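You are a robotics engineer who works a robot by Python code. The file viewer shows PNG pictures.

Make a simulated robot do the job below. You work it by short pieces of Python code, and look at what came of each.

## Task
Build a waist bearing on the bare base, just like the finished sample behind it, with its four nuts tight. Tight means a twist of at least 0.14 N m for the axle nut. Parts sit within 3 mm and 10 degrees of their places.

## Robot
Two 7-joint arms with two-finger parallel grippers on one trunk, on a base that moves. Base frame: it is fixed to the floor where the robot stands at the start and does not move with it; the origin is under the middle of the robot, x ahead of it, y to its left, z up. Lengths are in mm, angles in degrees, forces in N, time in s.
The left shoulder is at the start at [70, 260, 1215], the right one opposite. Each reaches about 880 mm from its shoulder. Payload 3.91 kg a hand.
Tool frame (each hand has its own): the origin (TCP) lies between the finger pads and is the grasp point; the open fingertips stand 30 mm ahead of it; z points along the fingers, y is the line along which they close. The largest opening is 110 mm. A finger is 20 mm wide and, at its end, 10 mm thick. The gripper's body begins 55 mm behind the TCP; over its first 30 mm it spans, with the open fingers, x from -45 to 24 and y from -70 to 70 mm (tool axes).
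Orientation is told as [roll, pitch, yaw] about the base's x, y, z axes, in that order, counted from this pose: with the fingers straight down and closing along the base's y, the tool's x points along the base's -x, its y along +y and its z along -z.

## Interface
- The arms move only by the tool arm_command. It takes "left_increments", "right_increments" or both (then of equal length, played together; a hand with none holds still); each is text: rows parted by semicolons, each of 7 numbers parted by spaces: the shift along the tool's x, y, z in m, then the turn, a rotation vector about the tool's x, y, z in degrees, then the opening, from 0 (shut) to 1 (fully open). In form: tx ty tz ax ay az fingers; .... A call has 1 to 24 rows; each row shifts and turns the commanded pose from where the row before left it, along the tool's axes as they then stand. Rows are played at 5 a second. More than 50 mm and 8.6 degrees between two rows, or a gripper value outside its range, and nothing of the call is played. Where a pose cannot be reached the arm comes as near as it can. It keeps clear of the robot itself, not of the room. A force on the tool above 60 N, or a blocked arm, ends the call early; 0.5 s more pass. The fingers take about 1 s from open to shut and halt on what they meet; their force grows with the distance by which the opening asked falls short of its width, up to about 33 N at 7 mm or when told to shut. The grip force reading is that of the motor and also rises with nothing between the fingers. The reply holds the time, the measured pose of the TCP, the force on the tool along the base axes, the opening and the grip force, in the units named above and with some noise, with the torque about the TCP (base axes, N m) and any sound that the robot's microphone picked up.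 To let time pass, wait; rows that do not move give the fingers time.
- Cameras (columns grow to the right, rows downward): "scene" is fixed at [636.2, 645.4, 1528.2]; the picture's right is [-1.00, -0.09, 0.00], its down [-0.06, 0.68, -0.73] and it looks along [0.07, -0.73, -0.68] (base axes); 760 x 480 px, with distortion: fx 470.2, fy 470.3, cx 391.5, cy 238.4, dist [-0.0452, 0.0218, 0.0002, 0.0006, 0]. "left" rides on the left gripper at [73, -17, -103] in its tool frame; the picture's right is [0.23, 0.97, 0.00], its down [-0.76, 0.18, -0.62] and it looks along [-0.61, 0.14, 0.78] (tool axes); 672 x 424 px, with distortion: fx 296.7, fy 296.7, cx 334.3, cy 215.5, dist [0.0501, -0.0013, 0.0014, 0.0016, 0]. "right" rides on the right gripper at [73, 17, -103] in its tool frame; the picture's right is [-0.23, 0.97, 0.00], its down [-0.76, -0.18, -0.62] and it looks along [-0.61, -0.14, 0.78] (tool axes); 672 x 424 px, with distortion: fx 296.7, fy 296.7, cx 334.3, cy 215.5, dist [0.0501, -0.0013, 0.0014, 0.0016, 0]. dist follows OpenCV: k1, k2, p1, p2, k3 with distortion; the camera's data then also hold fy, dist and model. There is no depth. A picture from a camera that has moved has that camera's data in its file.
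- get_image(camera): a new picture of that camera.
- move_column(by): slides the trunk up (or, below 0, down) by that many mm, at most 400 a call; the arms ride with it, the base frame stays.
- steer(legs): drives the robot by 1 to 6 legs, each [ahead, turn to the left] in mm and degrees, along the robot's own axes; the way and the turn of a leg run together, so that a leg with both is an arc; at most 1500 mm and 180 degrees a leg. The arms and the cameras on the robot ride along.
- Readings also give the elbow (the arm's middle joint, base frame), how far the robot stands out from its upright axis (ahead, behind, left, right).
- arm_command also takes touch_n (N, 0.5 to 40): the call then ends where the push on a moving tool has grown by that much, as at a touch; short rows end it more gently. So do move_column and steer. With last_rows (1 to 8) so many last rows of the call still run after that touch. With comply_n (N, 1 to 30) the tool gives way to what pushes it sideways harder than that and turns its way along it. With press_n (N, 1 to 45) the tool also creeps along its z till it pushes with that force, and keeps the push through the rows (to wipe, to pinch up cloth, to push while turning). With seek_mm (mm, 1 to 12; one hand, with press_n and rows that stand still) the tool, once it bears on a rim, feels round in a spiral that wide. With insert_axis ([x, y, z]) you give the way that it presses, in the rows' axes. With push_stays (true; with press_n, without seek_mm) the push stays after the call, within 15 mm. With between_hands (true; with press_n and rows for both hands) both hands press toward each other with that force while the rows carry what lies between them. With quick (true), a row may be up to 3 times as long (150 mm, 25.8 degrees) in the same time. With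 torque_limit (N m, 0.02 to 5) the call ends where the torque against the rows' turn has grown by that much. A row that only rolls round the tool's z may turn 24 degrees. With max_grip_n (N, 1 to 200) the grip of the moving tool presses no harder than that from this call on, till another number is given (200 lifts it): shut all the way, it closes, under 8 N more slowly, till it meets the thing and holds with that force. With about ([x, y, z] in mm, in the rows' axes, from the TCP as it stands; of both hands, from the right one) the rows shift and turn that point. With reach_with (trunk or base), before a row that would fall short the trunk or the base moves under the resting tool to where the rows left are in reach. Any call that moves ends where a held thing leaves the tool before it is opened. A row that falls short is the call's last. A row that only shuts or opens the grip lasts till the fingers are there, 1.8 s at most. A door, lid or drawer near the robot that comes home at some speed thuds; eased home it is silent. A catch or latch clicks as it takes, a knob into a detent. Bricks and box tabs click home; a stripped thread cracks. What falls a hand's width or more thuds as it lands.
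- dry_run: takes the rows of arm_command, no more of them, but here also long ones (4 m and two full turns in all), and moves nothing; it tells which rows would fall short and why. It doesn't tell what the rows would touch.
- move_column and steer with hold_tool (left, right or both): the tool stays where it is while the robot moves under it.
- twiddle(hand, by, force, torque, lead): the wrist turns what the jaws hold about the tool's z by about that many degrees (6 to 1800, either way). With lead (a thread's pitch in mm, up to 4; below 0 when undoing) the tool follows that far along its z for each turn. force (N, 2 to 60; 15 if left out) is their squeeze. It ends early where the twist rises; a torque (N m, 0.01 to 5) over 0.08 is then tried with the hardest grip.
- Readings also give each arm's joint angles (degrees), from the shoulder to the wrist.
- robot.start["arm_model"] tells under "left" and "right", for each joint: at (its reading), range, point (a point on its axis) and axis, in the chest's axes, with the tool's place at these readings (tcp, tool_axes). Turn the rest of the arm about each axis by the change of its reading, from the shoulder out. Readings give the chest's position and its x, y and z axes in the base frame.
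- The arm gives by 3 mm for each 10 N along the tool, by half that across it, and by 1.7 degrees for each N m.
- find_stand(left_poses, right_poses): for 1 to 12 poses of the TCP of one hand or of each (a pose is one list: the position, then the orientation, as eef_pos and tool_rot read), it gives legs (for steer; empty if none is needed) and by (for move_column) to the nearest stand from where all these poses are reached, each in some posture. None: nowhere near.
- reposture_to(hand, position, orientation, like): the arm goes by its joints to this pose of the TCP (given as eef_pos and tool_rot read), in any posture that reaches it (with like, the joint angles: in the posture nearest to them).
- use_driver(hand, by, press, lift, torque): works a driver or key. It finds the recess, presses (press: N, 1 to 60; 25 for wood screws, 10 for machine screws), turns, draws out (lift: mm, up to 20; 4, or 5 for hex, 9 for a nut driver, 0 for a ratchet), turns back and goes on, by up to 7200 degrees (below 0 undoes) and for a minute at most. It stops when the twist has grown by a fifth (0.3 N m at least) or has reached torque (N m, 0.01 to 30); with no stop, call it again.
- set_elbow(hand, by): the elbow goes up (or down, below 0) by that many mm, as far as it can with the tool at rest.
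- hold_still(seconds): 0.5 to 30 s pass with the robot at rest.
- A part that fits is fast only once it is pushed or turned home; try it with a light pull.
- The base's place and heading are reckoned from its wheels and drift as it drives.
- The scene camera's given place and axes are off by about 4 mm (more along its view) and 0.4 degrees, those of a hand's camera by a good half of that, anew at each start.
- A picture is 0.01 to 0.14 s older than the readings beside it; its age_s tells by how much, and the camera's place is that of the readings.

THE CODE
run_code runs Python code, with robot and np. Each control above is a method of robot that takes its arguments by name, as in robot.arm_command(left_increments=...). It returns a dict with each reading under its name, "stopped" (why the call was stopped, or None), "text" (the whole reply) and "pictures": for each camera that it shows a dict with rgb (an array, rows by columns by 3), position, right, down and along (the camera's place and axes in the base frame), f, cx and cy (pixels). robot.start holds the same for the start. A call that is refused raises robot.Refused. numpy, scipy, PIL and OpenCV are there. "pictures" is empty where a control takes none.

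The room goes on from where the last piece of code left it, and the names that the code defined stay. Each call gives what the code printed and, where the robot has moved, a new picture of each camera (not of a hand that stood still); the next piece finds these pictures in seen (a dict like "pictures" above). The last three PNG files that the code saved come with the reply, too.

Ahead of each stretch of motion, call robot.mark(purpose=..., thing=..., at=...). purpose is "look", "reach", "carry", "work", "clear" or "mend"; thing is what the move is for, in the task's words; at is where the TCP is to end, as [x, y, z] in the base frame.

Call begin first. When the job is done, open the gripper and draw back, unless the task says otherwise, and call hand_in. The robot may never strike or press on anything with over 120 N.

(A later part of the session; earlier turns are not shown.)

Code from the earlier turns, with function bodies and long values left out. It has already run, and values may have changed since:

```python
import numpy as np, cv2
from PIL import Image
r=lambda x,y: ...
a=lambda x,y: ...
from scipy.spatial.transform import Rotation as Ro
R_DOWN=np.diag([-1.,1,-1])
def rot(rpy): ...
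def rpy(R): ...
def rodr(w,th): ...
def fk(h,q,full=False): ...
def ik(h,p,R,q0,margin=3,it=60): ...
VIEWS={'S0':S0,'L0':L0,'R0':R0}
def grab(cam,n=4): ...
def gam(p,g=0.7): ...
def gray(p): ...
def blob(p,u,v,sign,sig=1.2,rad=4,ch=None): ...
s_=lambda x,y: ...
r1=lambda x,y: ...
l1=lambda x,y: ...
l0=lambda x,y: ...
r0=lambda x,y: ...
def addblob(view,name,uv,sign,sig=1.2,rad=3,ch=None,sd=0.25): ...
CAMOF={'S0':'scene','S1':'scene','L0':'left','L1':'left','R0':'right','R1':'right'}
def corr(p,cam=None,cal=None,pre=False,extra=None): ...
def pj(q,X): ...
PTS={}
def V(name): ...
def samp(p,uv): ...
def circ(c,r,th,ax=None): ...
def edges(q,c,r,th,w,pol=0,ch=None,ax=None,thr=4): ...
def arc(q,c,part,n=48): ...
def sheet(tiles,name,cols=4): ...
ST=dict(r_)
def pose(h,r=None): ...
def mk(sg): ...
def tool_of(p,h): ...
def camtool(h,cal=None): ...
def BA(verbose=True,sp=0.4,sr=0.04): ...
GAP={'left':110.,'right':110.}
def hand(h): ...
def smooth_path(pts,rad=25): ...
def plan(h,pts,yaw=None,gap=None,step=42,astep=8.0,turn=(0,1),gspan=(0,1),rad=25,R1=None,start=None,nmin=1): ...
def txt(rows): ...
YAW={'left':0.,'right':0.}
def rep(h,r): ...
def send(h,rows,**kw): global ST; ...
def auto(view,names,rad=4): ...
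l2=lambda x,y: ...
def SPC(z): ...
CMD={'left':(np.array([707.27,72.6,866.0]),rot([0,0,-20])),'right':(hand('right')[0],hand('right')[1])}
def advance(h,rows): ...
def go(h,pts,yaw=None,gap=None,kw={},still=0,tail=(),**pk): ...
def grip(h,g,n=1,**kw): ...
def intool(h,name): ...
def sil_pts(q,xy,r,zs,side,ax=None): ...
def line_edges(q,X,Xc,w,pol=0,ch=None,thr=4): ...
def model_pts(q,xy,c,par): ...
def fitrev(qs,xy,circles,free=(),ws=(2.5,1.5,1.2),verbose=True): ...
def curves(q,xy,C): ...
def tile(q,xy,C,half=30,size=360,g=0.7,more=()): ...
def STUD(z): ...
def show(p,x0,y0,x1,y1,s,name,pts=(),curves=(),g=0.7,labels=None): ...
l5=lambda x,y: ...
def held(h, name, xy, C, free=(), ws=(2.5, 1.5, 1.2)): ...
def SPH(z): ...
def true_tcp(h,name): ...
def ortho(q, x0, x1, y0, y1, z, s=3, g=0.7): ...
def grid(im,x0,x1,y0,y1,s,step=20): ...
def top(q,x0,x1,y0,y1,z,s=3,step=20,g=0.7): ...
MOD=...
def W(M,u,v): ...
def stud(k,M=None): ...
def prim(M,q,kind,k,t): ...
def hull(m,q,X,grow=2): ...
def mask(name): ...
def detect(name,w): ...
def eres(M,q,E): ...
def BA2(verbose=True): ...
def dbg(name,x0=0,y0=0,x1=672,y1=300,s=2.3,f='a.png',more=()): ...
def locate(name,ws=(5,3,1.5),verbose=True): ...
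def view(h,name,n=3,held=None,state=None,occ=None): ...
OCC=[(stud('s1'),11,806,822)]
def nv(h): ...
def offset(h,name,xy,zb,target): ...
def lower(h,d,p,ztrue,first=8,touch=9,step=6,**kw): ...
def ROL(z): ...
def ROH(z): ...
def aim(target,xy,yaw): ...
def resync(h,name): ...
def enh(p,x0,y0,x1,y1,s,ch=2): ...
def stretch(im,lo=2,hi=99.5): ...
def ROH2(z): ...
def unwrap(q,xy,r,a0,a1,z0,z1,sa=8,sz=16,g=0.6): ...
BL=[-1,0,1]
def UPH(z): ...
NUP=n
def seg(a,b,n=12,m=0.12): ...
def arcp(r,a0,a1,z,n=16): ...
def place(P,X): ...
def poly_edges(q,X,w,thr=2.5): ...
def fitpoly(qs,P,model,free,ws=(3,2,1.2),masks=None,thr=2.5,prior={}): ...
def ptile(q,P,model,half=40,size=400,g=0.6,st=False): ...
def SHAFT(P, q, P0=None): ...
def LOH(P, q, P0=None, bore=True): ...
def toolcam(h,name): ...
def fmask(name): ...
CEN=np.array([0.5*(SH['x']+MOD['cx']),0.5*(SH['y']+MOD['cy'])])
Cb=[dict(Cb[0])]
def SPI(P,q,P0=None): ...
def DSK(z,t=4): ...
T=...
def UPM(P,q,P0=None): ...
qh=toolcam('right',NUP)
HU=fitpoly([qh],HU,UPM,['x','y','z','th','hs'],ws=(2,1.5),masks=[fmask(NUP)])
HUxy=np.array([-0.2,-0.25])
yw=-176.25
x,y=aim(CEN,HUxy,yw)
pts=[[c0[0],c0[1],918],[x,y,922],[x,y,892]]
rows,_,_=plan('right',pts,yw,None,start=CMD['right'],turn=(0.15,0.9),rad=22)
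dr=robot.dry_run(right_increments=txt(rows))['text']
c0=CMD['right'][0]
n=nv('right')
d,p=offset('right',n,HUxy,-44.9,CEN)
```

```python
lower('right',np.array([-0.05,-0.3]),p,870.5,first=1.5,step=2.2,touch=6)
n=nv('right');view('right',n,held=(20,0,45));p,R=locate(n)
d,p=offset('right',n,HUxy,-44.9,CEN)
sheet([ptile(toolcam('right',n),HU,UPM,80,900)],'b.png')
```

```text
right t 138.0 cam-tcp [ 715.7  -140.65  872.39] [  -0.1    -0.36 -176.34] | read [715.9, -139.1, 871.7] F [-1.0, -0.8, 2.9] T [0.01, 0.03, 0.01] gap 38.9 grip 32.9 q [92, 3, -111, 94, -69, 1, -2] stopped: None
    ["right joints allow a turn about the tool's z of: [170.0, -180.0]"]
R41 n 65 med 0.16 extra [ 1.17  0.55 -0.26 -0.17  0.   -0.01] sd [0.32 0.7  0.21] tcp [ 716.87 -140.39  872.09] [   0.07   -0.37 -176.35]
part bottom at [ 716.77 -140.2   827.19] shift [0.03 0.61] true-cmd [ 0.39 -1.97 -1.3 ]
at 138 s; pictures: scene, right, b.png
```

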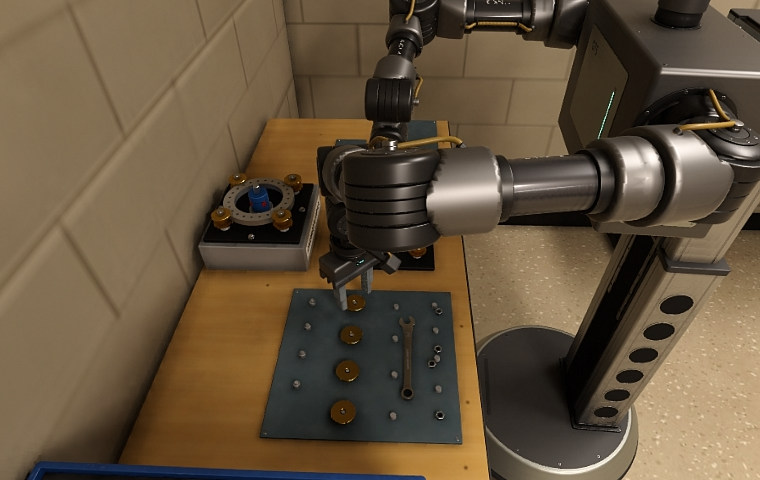

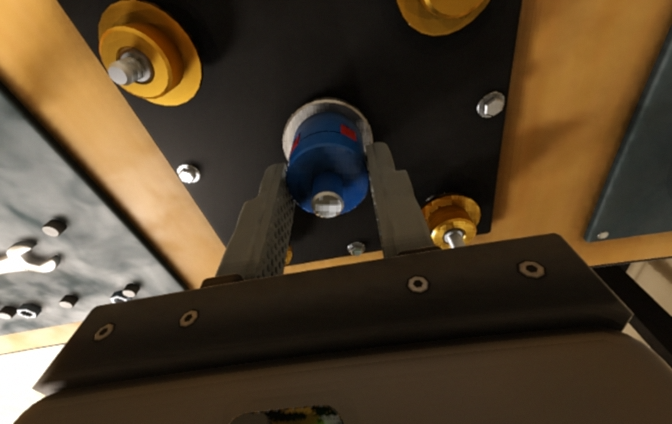

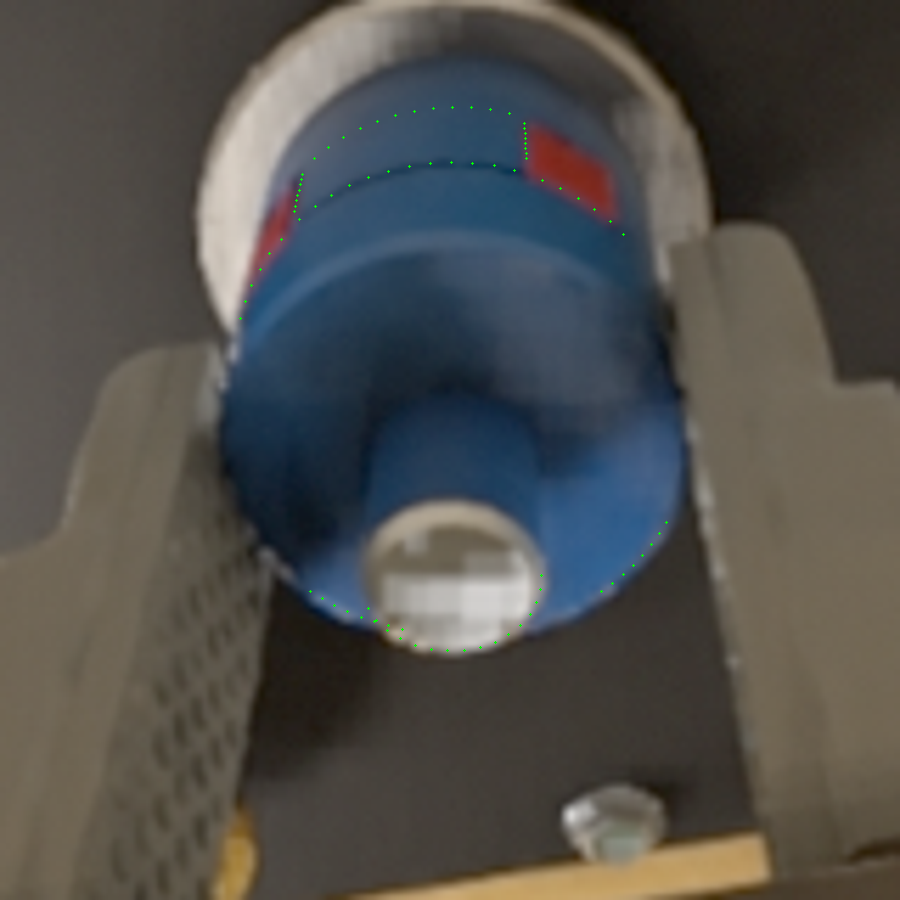

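```python
NSEAT=n
def RING(P,q,P0=None):
    P0=P0 or P;d=q['position'][:2]-[P0['x'],P0['y']];ca=np.degrees(np.arctan2(d[1],d[0]))-P0['th'];D=np.linalg.norm(d);out=[]
    a=np.degrees(np.arccos(min(1,P0['Ro']/D))) if D>P0['Ro'] else 0
    out.append(arcp(P['Ro'],ca+a+6,ca+354-a,0,90))
    if a>20: out.append(arcp(P['Ro'],ca-a+10,ca+a-10,-P['h'],30))
    b=np.degrees(np.arccos(min(1,P0['Ri']/D))) if D>P0['Ri'] else 0
    if b>20: out.append(arcp(P['Ri'],ca-b+5,ca+b-5,0,30))
    out.append(arcp(P['Ri'],ca+b+25,ca+335-b,-P['h'],50))
    return out
vs=['R1','R11','R12','R15','R24','R25','L19','S0'];qs=[V(v) for v in vs];ms=[fmask(v) if v!='S0' else None for v in vs]
RG=fitpoly(qs,dict(x=690.,y=-413.,z=828.,th=0.,Ro=75.3,Ri=51.5,h=14.),RING,['x','y','z','Ro','Ri','h'],ws=(5,3,2,1.5),masks=ms,thr=4)
sheet([ptile(q,RG,RING,h,420) for q,h in zip(qs,(70,200,300,300,150,190,180,40))],'a.png')
for q,m in zip(qs[:6],ms): fitpoly([q],RG,RING,['x','y','z'],ws=(3,1.5),masks=[m],thr=4)
Image.fromarray(top(V('R24'),600,800,-510,-320,814,5,10)).save('b.png')
```

```text
{'x': 689.79, 'y': -412.01, 'z': 829.39, 'th': 0.0, 'Ro': 75.24, 'Ri': 51.8, 'h': 12.97} med 0.14 n 684
{'x': 690.21, 'y': -412.57, 'z': 828.55, 'th': 0.0, 'Ro': 75.24, 'Ri': 51.8, 'h': 12.97} med 0.15 n 183
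{'x': 690.03, 'y': -412.06, 'z': 829.66, 'th': 0.0, 'Ro': 75.24, 'Ri': 51.8, 'h': 12.97} med 0.04 n 41
{'x': 690.53, 'y': -411.64, 'z': 830.29, 'th': 0.0, 'Ro': 75.24, 'Ri': 51.8, 'h': 12.97} med 0.04 n 22
{'x': 689.16, 'y': -413.1, 'z': 829.4, 'th': 0.0, 'Ro': 75.24, 'Ri': 51.8, 'h': 12.97} med 0.03 n 20
{'x': 689.6, 'y': -412.08, 'z': 829.27, 'th': 0.0, 'Ro': 75.24, 'Ri': 51.8, 'h': 12.97} med 0.11 n 114
{'x': 689.16, 'y': -411.46, 'z': 829.61, 'th': 0.0, 'Ro': 75.24, 'Ri': 51.8, 'h': 12.97} med 0.08 n 72
at 138 s; pictures: a.png, b.png
```

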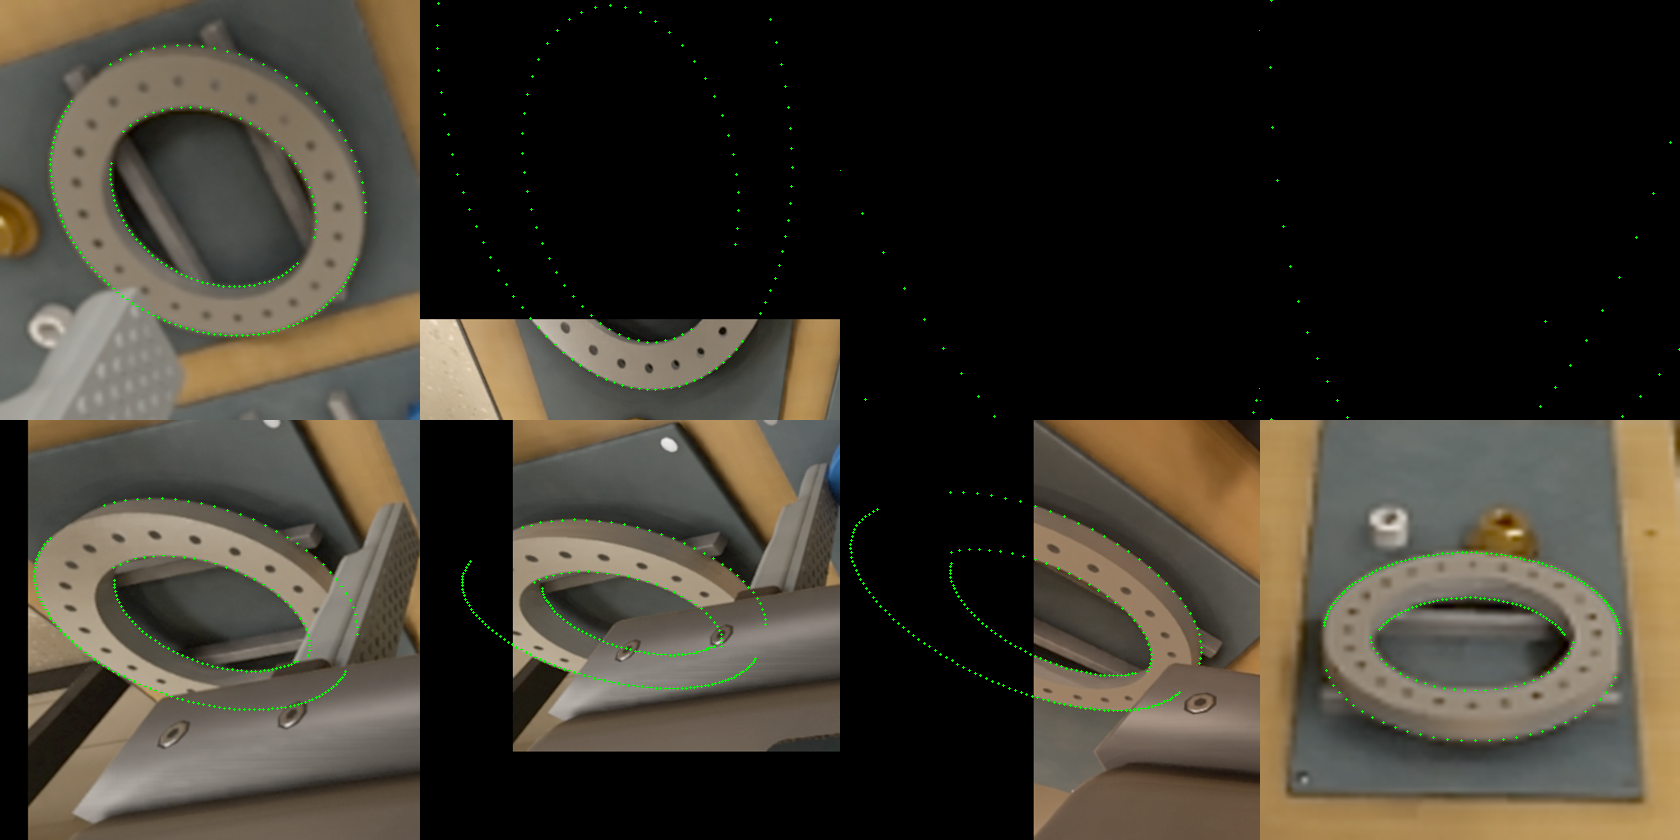

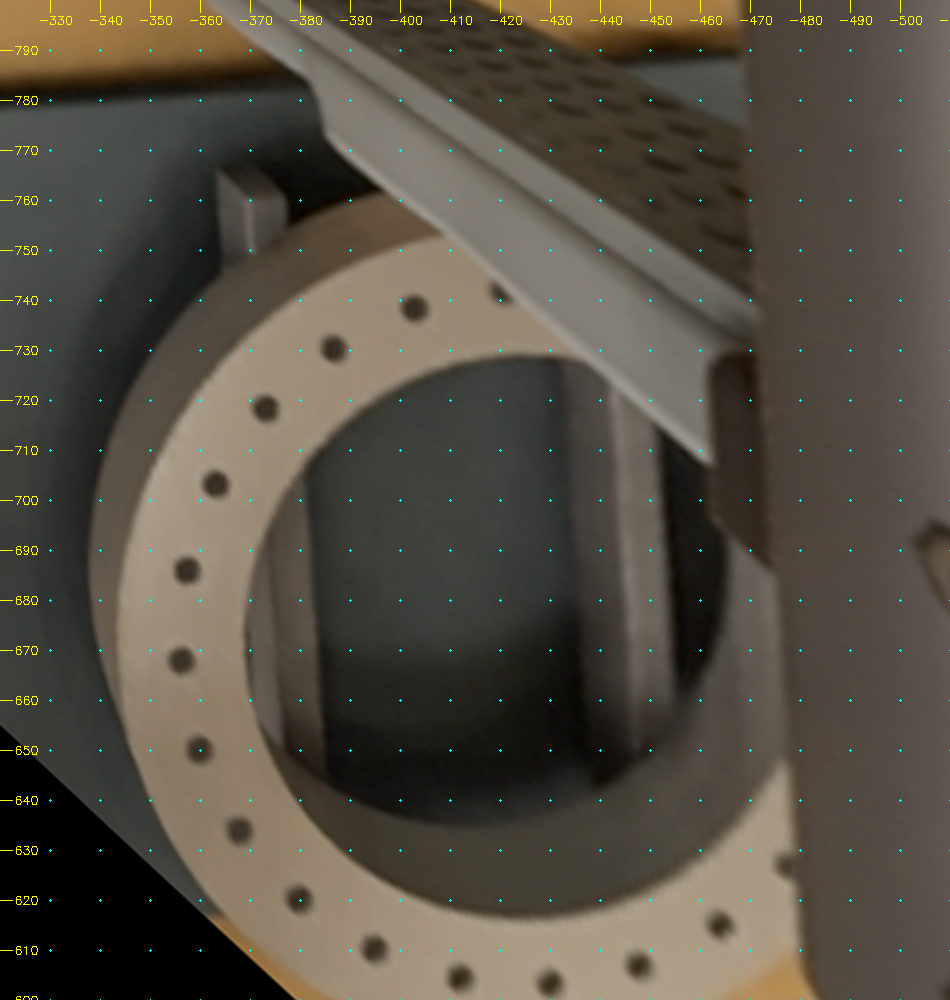

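```python
CMD['right']=(true_tcp('right',NSEAT)[0]+[0,0,-0.8],CMD['right'][1]);OCC.append((CEN,21,840,873))
a_=np.radians(-86.2);x,y=np.array([689.7,-412])+63.5*np.array([np.cos(a_),np.sin(a_)]);c0=CMD['right'][0]
robot.mark(purpose='clear',thing='upper coupling hub',at=[717,-140,915])
grip('right',52)
robot.mark(purpose='reach',thing='ring',at=[x,y,848])
go('right',[[c0[0],c0[1],925],[x,y,910],[x,y,873]],yaw=-176.4,gap=34,gspan=(0.35,0.8),rad=22,still=1)
n=nv('right');q=view('right',n)
P_=fitpoly([q],RG,RING,['x','y','z'],ws=(5,3,1.5),masks=[fmask(n)],thr=4)
show(q,0,0,672,340,2.2,'a.png',curves=[pj(q,place(P_,X)) for X in RING(P_,q)]);p,R=true_tcp('right',n);print(p,rpy(R),CMD['right'][0])
```

```text
right t 138.8 cam-tcp [ 715.3  -138.95  872.23] [  -0.13   -0.3  -176.37] | read [715.2, -140.4, 871.3] F [0.7, 1.3, -0.9] T [0.0, -0.02, 0.01] gap 52.7 grip 0.1 q [92, 3, -111, 94, -69, 1, -2] stopped: None
    ["right joints allow a turn about the tool's z of: [170.0, -180.0]"]
right t 142.5 cam-tcp [ 694.08 -474.26  872.18] [   0.24    0.12 -176.3 ] | read [693.2, -474.0, 872.4] F [-0.5, 0.0, -0.5] T [0.0, 0.02, 0.01] gap 33.7 grip 0.0 q [99, 50, -122, 112, -65, -4, -34] stopped: None
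    ["right joints allow a turn about the tool's z of: [210.0, -140.0]"]
{'x': 688.87, 'y': -410.82, 'z': 828.13, 'th': 0.0, 'Ro': 75.24, 'Ri': 51.8, 'h': 12.97} med 0.12 n 157
[ 693.6 -474.1  872.3] [   0.2    0.1 -176.3] [ 693.9 -475.4  873. ]
at 142 s; pictures: scene, right, a.png
```

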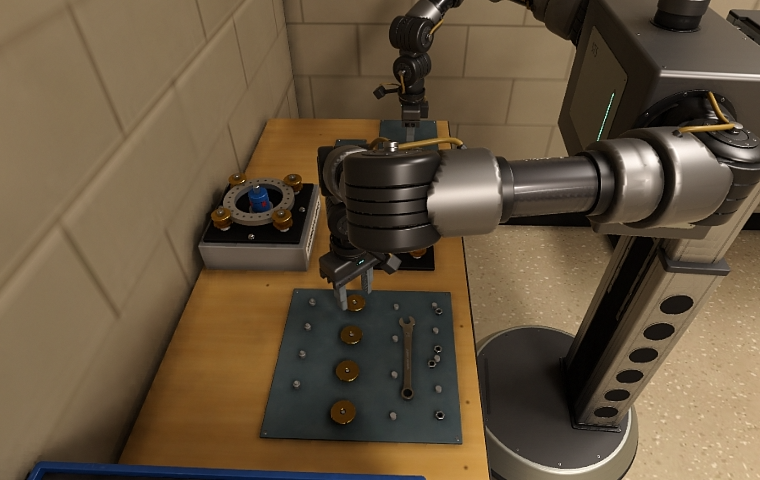

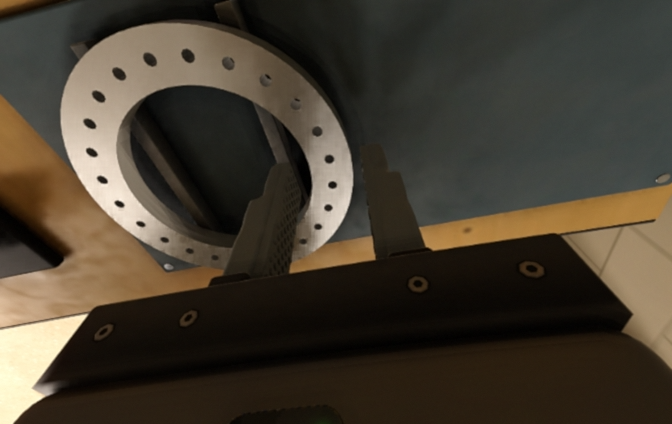

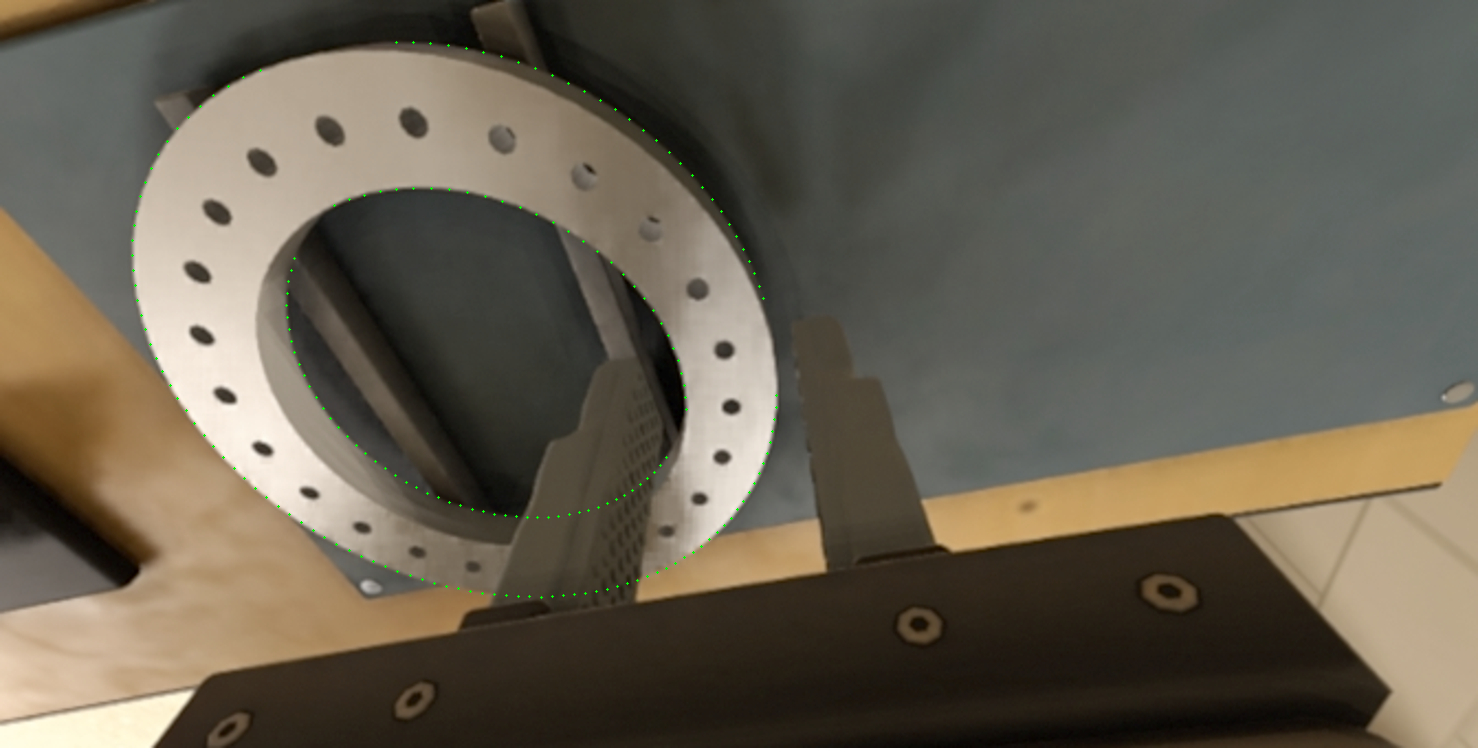

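```python
c0=CMD['right'][0]
go('right',[c0+[-0.7,0.4,-25.5]],step=14,still=1,tail=[0],kw=dict(max_grip_n=200))
n=nv('right');view('right',n);qh=toolcam('right',n)
def place(P,X):
    if 'rx' in P: X=X@Ro.from_rotvec(np.radians([P['rx'],P['ry'],0])).as_matrix().T
    a=np.radians(P['th']);return np.c_[P['x']+X[:,0]*np.cos(a)-X[:,1]*np.sin(a),P['y']+X[:,0]*np.sin(a)+X[:,1]*np.cos(a),P['z']+X[:,2]]
HR=fitpoly([qh],dict(RG,x=0,y=-63,z=-18.5,rx=0.,ry=0.),RING,['x','y','z'],ws=(5,3,1.5),masks=[fmask(n)],thr=4)
HR=fitpoly([qh],HR,RING,['x','y','z','rx','ry'],ws=(2,1.5),masks=[fmask(n)],thr=4)
assert 22<ST['right_finger_gap']<26
robot.mark(purpose='carry',thing='ring between the four rollers',at=[721,-203,857])
c0=CMD['right'][0]
go('right',[[c0[0],c0[1],895],[c0[0]+3,c0[1]+40,918]],step=25,still=2,rad=18)
n=nv('right');view('right',n);qh=toolcam('right',n)
HR2=fitpoly([qh],HR,RING,['x','y','z','rx','ry'],ws=(8,5,3,1.5),masks=[fmask(n)],thr=4)
show(qh,0,0,672,340,2.2,'a.png',curves=[pj(qh,place(HR2,X)) for X in RING(HR2,qh)])
```

```text
right t 143.6 cam-tcp [ 693.16 -473.5   850.56] [   0.19   -0.01 -176.37] | read [693.4, -474.4, 848.6] F [1.1, 0.8, 3.3] T [0.03, 0.04, -0.05] gap 23.5 grip 33.4 q [96, 50, -122, 110, -63, -6, -36] stopped: None
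    ["right joints allow a turn about the tool's z of: [210.0, -140.0]"]
{'x': 0.04, 'y': -63.21, 'z': -18.99, 'th': 0.0, 'Ro': 75.24, 'Ri': 51.8, 'h': 12.97, 'rx': 0.0, 'ry': 0.0} med 0.20 n 126
{'x': 0.07, 'y': -63.39, 'z': -19.58, 'th': 0.0, 'Ro': 75.24, 'Ri': 51.8, 'h': 12.97, 'rx': -0.45, 'ry': -0.14} med 0.06 n 128
right t 145.2 cam-tcp [ 696.47 -435.1   917.35] [   0.37   -0.12 -176.31] | read [696.2, -435.2, 916.2] F [0.3, 0.4, -2.8] T [-0.18, 0.04, -0.02] gap 23.5 grip 33.1 q [104, 46, -118, 116, -70, 0, -26] stopped: None
    ["right joints allow a turn about the tool's z of: [200.0, -150.0]"]
{'x': 0.31, 'y': -63.44, 'z': -19.76, 'th': 0.0, 'Ro': 75.24, 'Ri': 51.8, 'h': 12.97, 'rx': -0.23, 'ry': -0.26} med 0.17 n 133
at 145 s; pictures: scene, right, a.png
```

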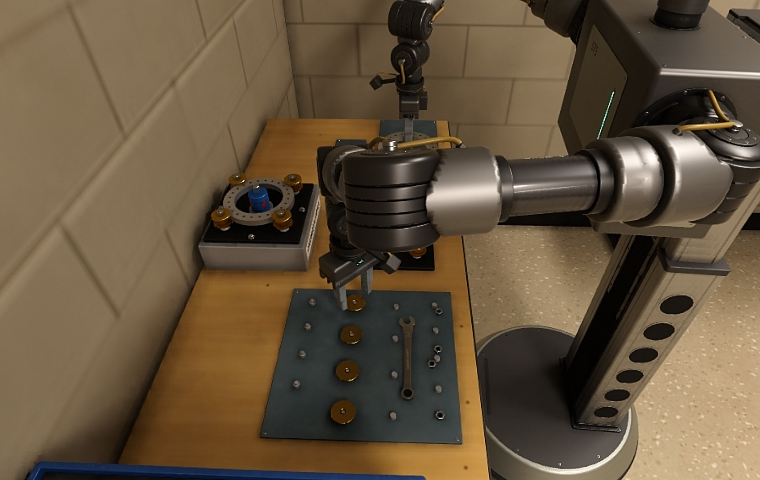

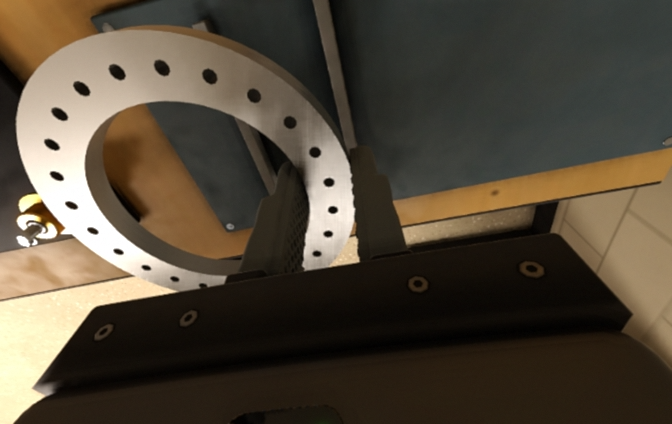

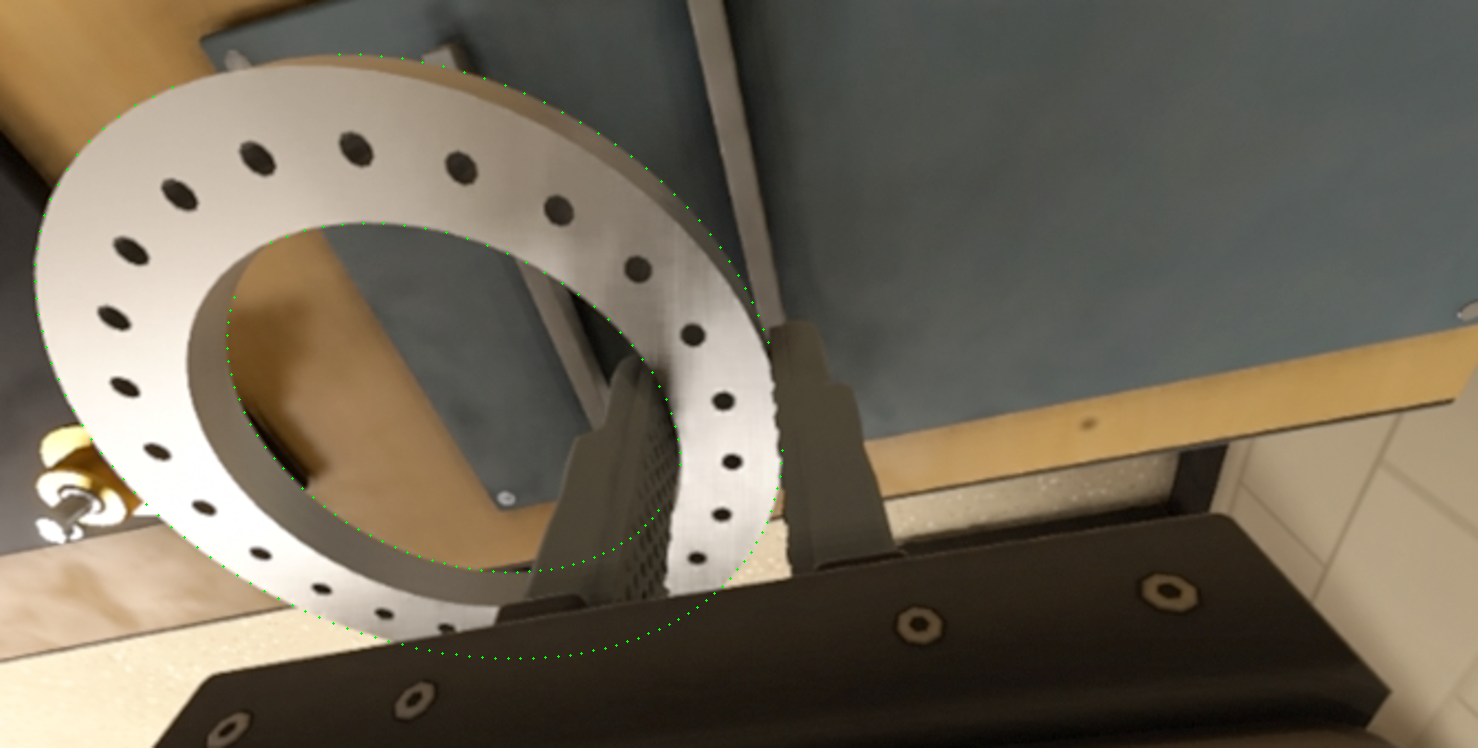

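```python
yw=-176.4;x,y=aim(CEN,[0.2,-63.4],yw);c0=CMD['right'][0];print(x,y)
go('right',[[x,y,924],[x,y,881]],yaw=yw,still=2,rad=16,step=36)
n=nv('right');view('right',n,occ=OCC);qh=toolcam('right',n)
HR3=fitpoly([qh],HR2,RING,['x','y','z','rx','ry'],ws=(3,1.5),masks=[fmask(n)],thr=4)
_mask=mask
def mask(name):
    m=_mask(name)
    if VIEWS[name].get('ring'):
        qh=toolcam(CAMOF[name],name);P=VIEWS[name]['ring'];a=np.radians(np.arange(0,360,5))
        for i in range(len(a)):
            t=np.array([a[i],a[i]+0.1]);hull(m,qh,place(P,np.r_[circ([0,0,0],P['Ro'],t),circ([0,0,0],P['Ri'],t),circ([0,0,-14],P['Ro'],t),circ([0,0,-14],P['Ri'],t)]),3)
    return m
VIEWS[n]['ring']=HR3
p,R=locate(n);dbg(n,y1=340,s=2.2)
d,p=offset('right',n,[HR3['x'],HR3['y']],HR3['z']-13.5,CEN)
```

```text
720.9801821836577 -202.85449887126424
right t 148.0 cam-tcp [ 720.2  -202.27  880.76] [   0.16   -0.24 -176.14] | read [719.3, -201.6, 879.7] F [0.4, 0.2, -3.4] T [-0.2, 0.02, 0.02] gap 23.5 grip 33.0 q [95, 11, -113, 102, -68, 1, -4] stopped: None
    ["right joints allow a turn about the tool's z of: [180.0, -180.0]"]
{'x': 0.36, 'y': -63.33, 'z': -19.66, 'th': 0.0, 'Ro': 75.24, 'Ri': 51.8, 'h': 12.97, 'rx': -0.12, 'ry': -0.32} med 0.11 n 122
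R45 n 25 med 0.14 extra [ 0.77 -0.27 -0.4  -0.01 -0.01  0.02] sd [0.58 0.36 1.08] tcp [ 720.97 -202.59  880.35] [   0.17   -0.23 -176.12]
part bottom at [ 716.19 -139.54  847.  ] shift [ 0.61 -0.06] true-cmd [-0.01  0.27 -0.65]
at 148 s; pictures: scene, right, a.png
```

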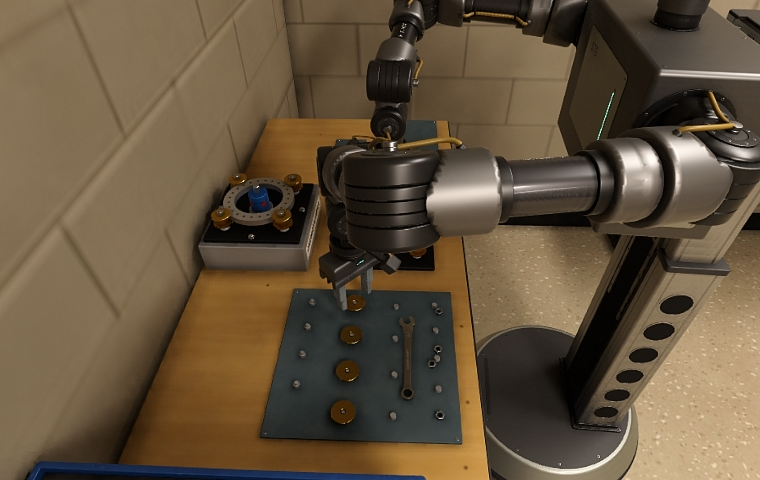

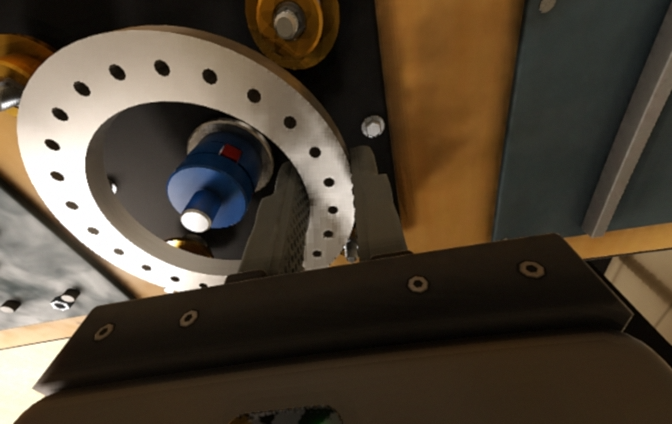

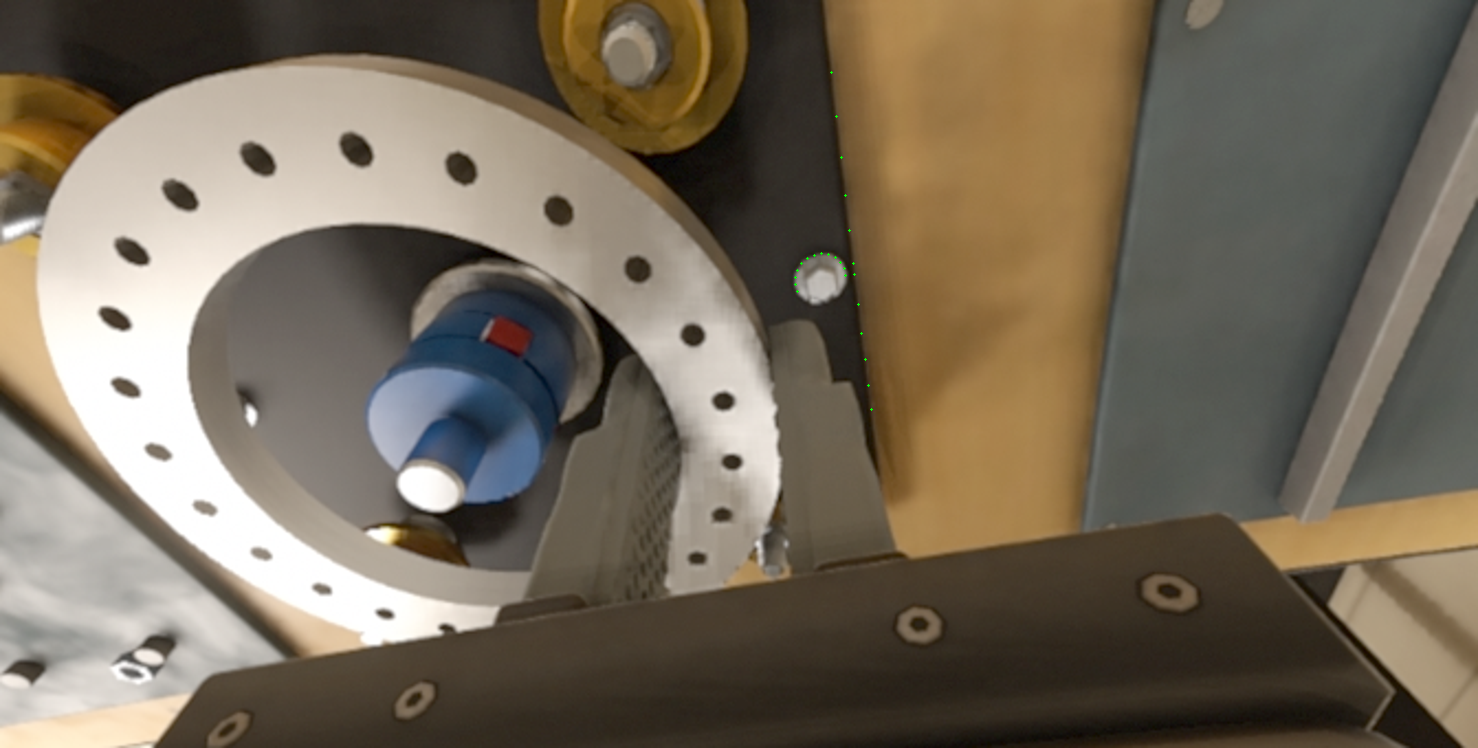

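```python
q=V(n)
xy1,C1=fitrev([q],stud('s4'),[dict(z=824,r=20,part='all',pol=-1,ch=[1,0,-1],n=80)],free=[('z',0)]);print(xy1-stud('s4'))
xy2,C2=fitrev([q],stud('s4'),[dict(z=MOD['ztip']-0.5,r=3.8,part='all',pol=-1,n=40)],free=[('r',0)]);print(xy2-stud('s4'))
xy3,C3=fitrev([q],CEN,[dict(z=853.6,r=19.9,part=[(95,160),(200,265)],pol=-1,ch=BL,n=60)],free=[]);print(xy3-CEN)
xy4,C4=fitrev([q],CEN,[dict(z=871.7,r=6.9,part=[(95,265)],pol=-1,n=40)],free=[]);print(xy4-CEN)
sheet([tile(q,xy1,C1,56),tile(q,xy2,C2,24),tile(q,xy3,C3,56),tile(q,xy4,C4,24)],'a.png')
```

```text
xy 783.79 -198.30 [z 827.9 r 20.00] med 0.13 n 44
[ 0.4 -0.5]
xy 783.84 -198.20 [z 852.4 r 4.10] med 0.22 n 33
[ 0.4 -0.4]
xy 716.36 -137.76 [z 853.6 r 19.90] med 0.30 n 28
[-0.4  1.8]
xy 716.53 -138.51 [z 871.7 r 6.90] med 0.12 n 25
[-0.3  1.1]
at 148 s; pictures: a.png
```

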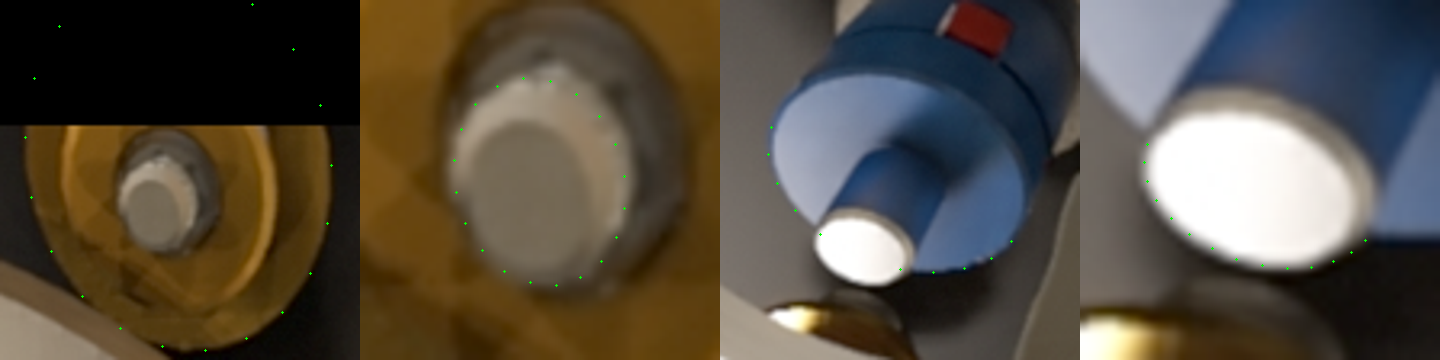

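```python
lower('right',np.array([0.9,-0.3]),p+[0,0,-1.2],855,first=3,step=2.5,touch=6)
n=nv('right');view('right',n,occ=OCC);qh=toolcam('right',n)
HR4=fitpoly([qh],HR3,RING,['x','y','z','rx','ry'],ws=(4,2.5,1.5),masks=[fmask(n)],thr=4);VIEWS[n]['ring']=HR4
p,R=locate(n);d,p=offset('right',n,[HR4['x'],HR4['y']],HR4['z']-13.5,CEN)
show(V(n),0,0,440,320,3.2,'a.png',g=0.6)
```

```text
right t 150.6 cam-tcp [ 722.38 -201.87  866.81] [   0.15   -0.05 -176.34] | read [721.7, -202.7, 865.2] F [0.1, -0.1, -1.5] T [-0.18, -0.07, 0.01] gap 23.6 grip 33.0 q [93, 11, -114, 100, -67, -1, -6] stopped: stopped in row 11 (right hand): the force on the tool changed by as much as was asked; the commanded pose now lies on the row's line, as far along as the tool got
    ["right joints allow a turn about the tool's z of: [180.0, -180.0]", "stopped in row 11 (right hand): the force on the tool changed by as much as was asked; the commanded pose now lies on the row's line, as far along as the tool got"]
{'x': 1.21, 'y': -63.28, 'z': -19.63, 'th': 0.0, 'Ro': 75.24, 'Ri': 51.8, 'h': 12.97, 'rx': -0.11, 'ry': 6.93} med 0.11 n 129
R46 n 23 med 0.07 extra [-0.2  -0.6  -0.68 -0.01  0.    0.17] sd [0.54 0.41 1.05] tcp [ 722.14 -202.7   866.13] [   0.16   -0.05 -176.17]
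part bottom at [ 716.68 -139.73  832.83] shift [0.12 0.14] true-cmd [-0.24 -0.82 -0.68]
at 151 s; pictures: scene, right, a.png
```

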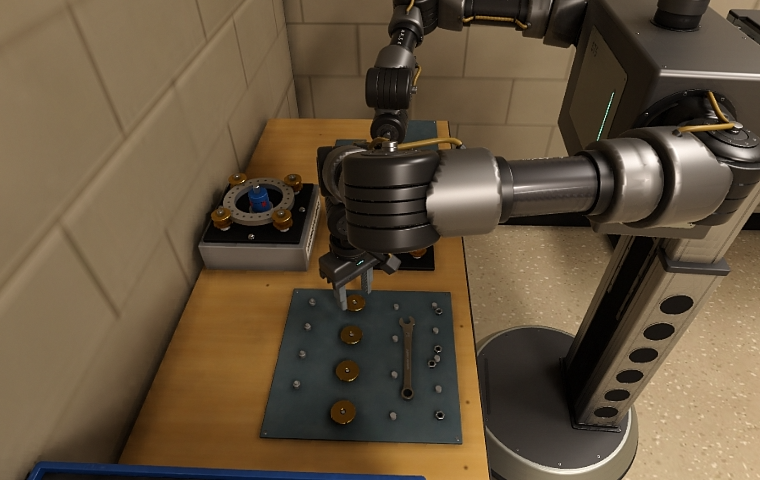

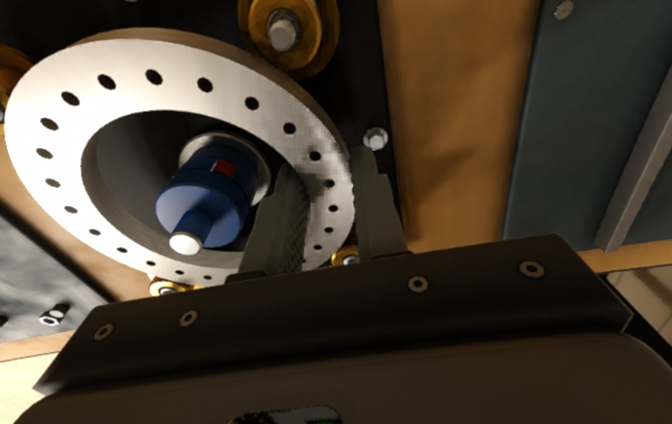

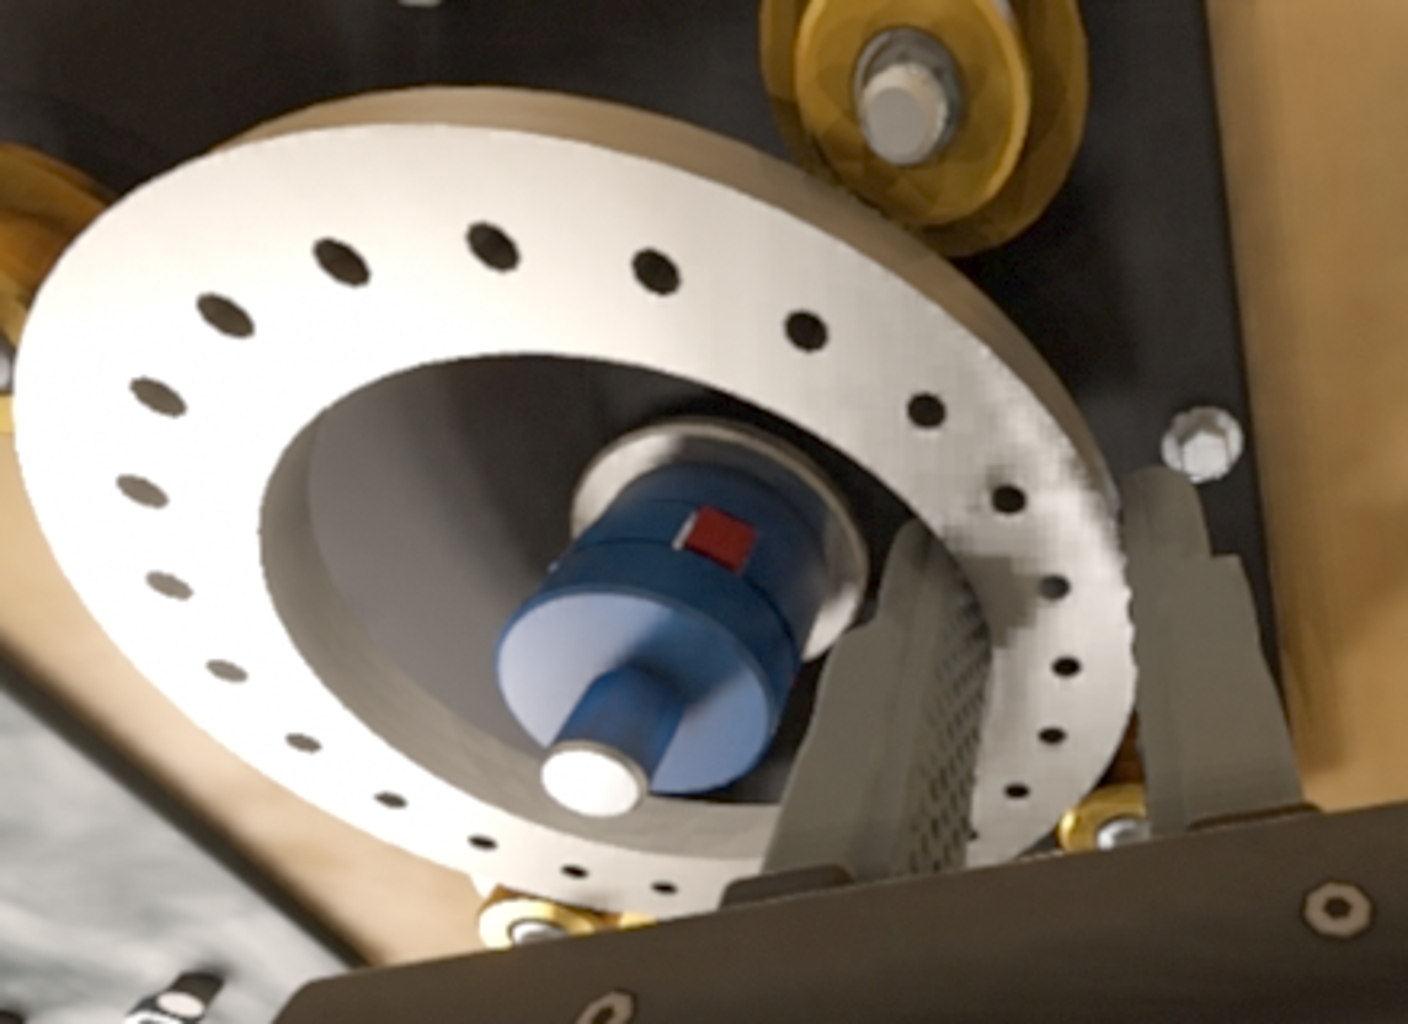

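```python
def rows_to(h,poses,gap=None):
    p0,R0=CMD[h];rows=[];g=(GAP[h] if gap is None else gap)/110
    for p1,R1 in poses:
        rows.append(np.r_[R0.T@(p1-p0)/1000,np.degrees(Ro.from_matrix(R0.T@R1).as_rotvec()),g]);p0,R0=p1,R1
    return rows
def run(h,poses,still=0,**kw):
    rows=rows_to(h,poses);rows+=[np.r_[np.zeros(6),rows[-1][6]]]*still;r=send(h,rows,**kw)
    if r['stopped']: CMD[h]=hand(h)
    else: advance(h,rows)
    return r
p0,R0=CMD['right'];loc=R_DOWN.T@np.array([HR4['x'],HR4['y'],HR4['z']]);ctr=p0+R0@loc;ax=R0@np.array([0,1.,0]);back=-np.array([np.cos(np.radians(3.8)),np.sin(np.radians(3.8)),0])
def ringpose(t,sh):
    Rr=Ro.from_rotvec(ax*np.radians(-6.93*t)).as_matrix()@R0;return ctr+back*sh+[0,0,-7.5*t]-Rr@loc,Rr
print(rpy(ringpose(1,1)[1]),ringpose(1,1)[0])
robot.mark(purpose='mend',thing='ring, caught on the far rollers',at=list(ringpose(1,1)[0]))
run('right',[ringpose(0,1.2)]+[ringpose(t,1.2) for t in(0.15,0.3,0.45)],still=2,touch_n=12)
n=nv('right');view('right',n,occ=OCC);qh=toolcam('right',n)
HR5=fitpoly([qh],HR4,RING,['x','y','z','rx','ry'],ws=(6,4,2.5,1.5),masks=[fmask(n)],thr=4);VIEWS[n]['ring']=HR5
show(V(n),0,0,440,320,3.2,'a.png',g=0.6,curves=[pj(qh,place(HR5,X)) for X in RING(HR5,qh)])
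```

```text
[   0.2   -7.  -176.4] [ 723.7 -201.8  859. ]
right t 152.0 cam-tcp [ 721.73 -202.35  863.44] [   0.09   -3.08 -175.8 ] | read [721.5, -202.8, 862.2] F [2.0, 0.0, -3.2] T [-0.15, -0.03, -0.01] gap 23.6 grip 32.7 q [93, 11, -114, 97, -67, 3, -8] stopped: None
    ["right joints allow a turn about the tool's z of: [180.0, -170.0]"]
{'x': 1.21, 'y': -63.25, 'z': -19.53, 'th': 0.0, 'Ro': 75.24, 'Ri': 51.8, 'h': 12.97, 'rx': -0.07, 'ry': 6.86} med 0.09 n 128
at 152 s; pictures: scene, right, a.png
```

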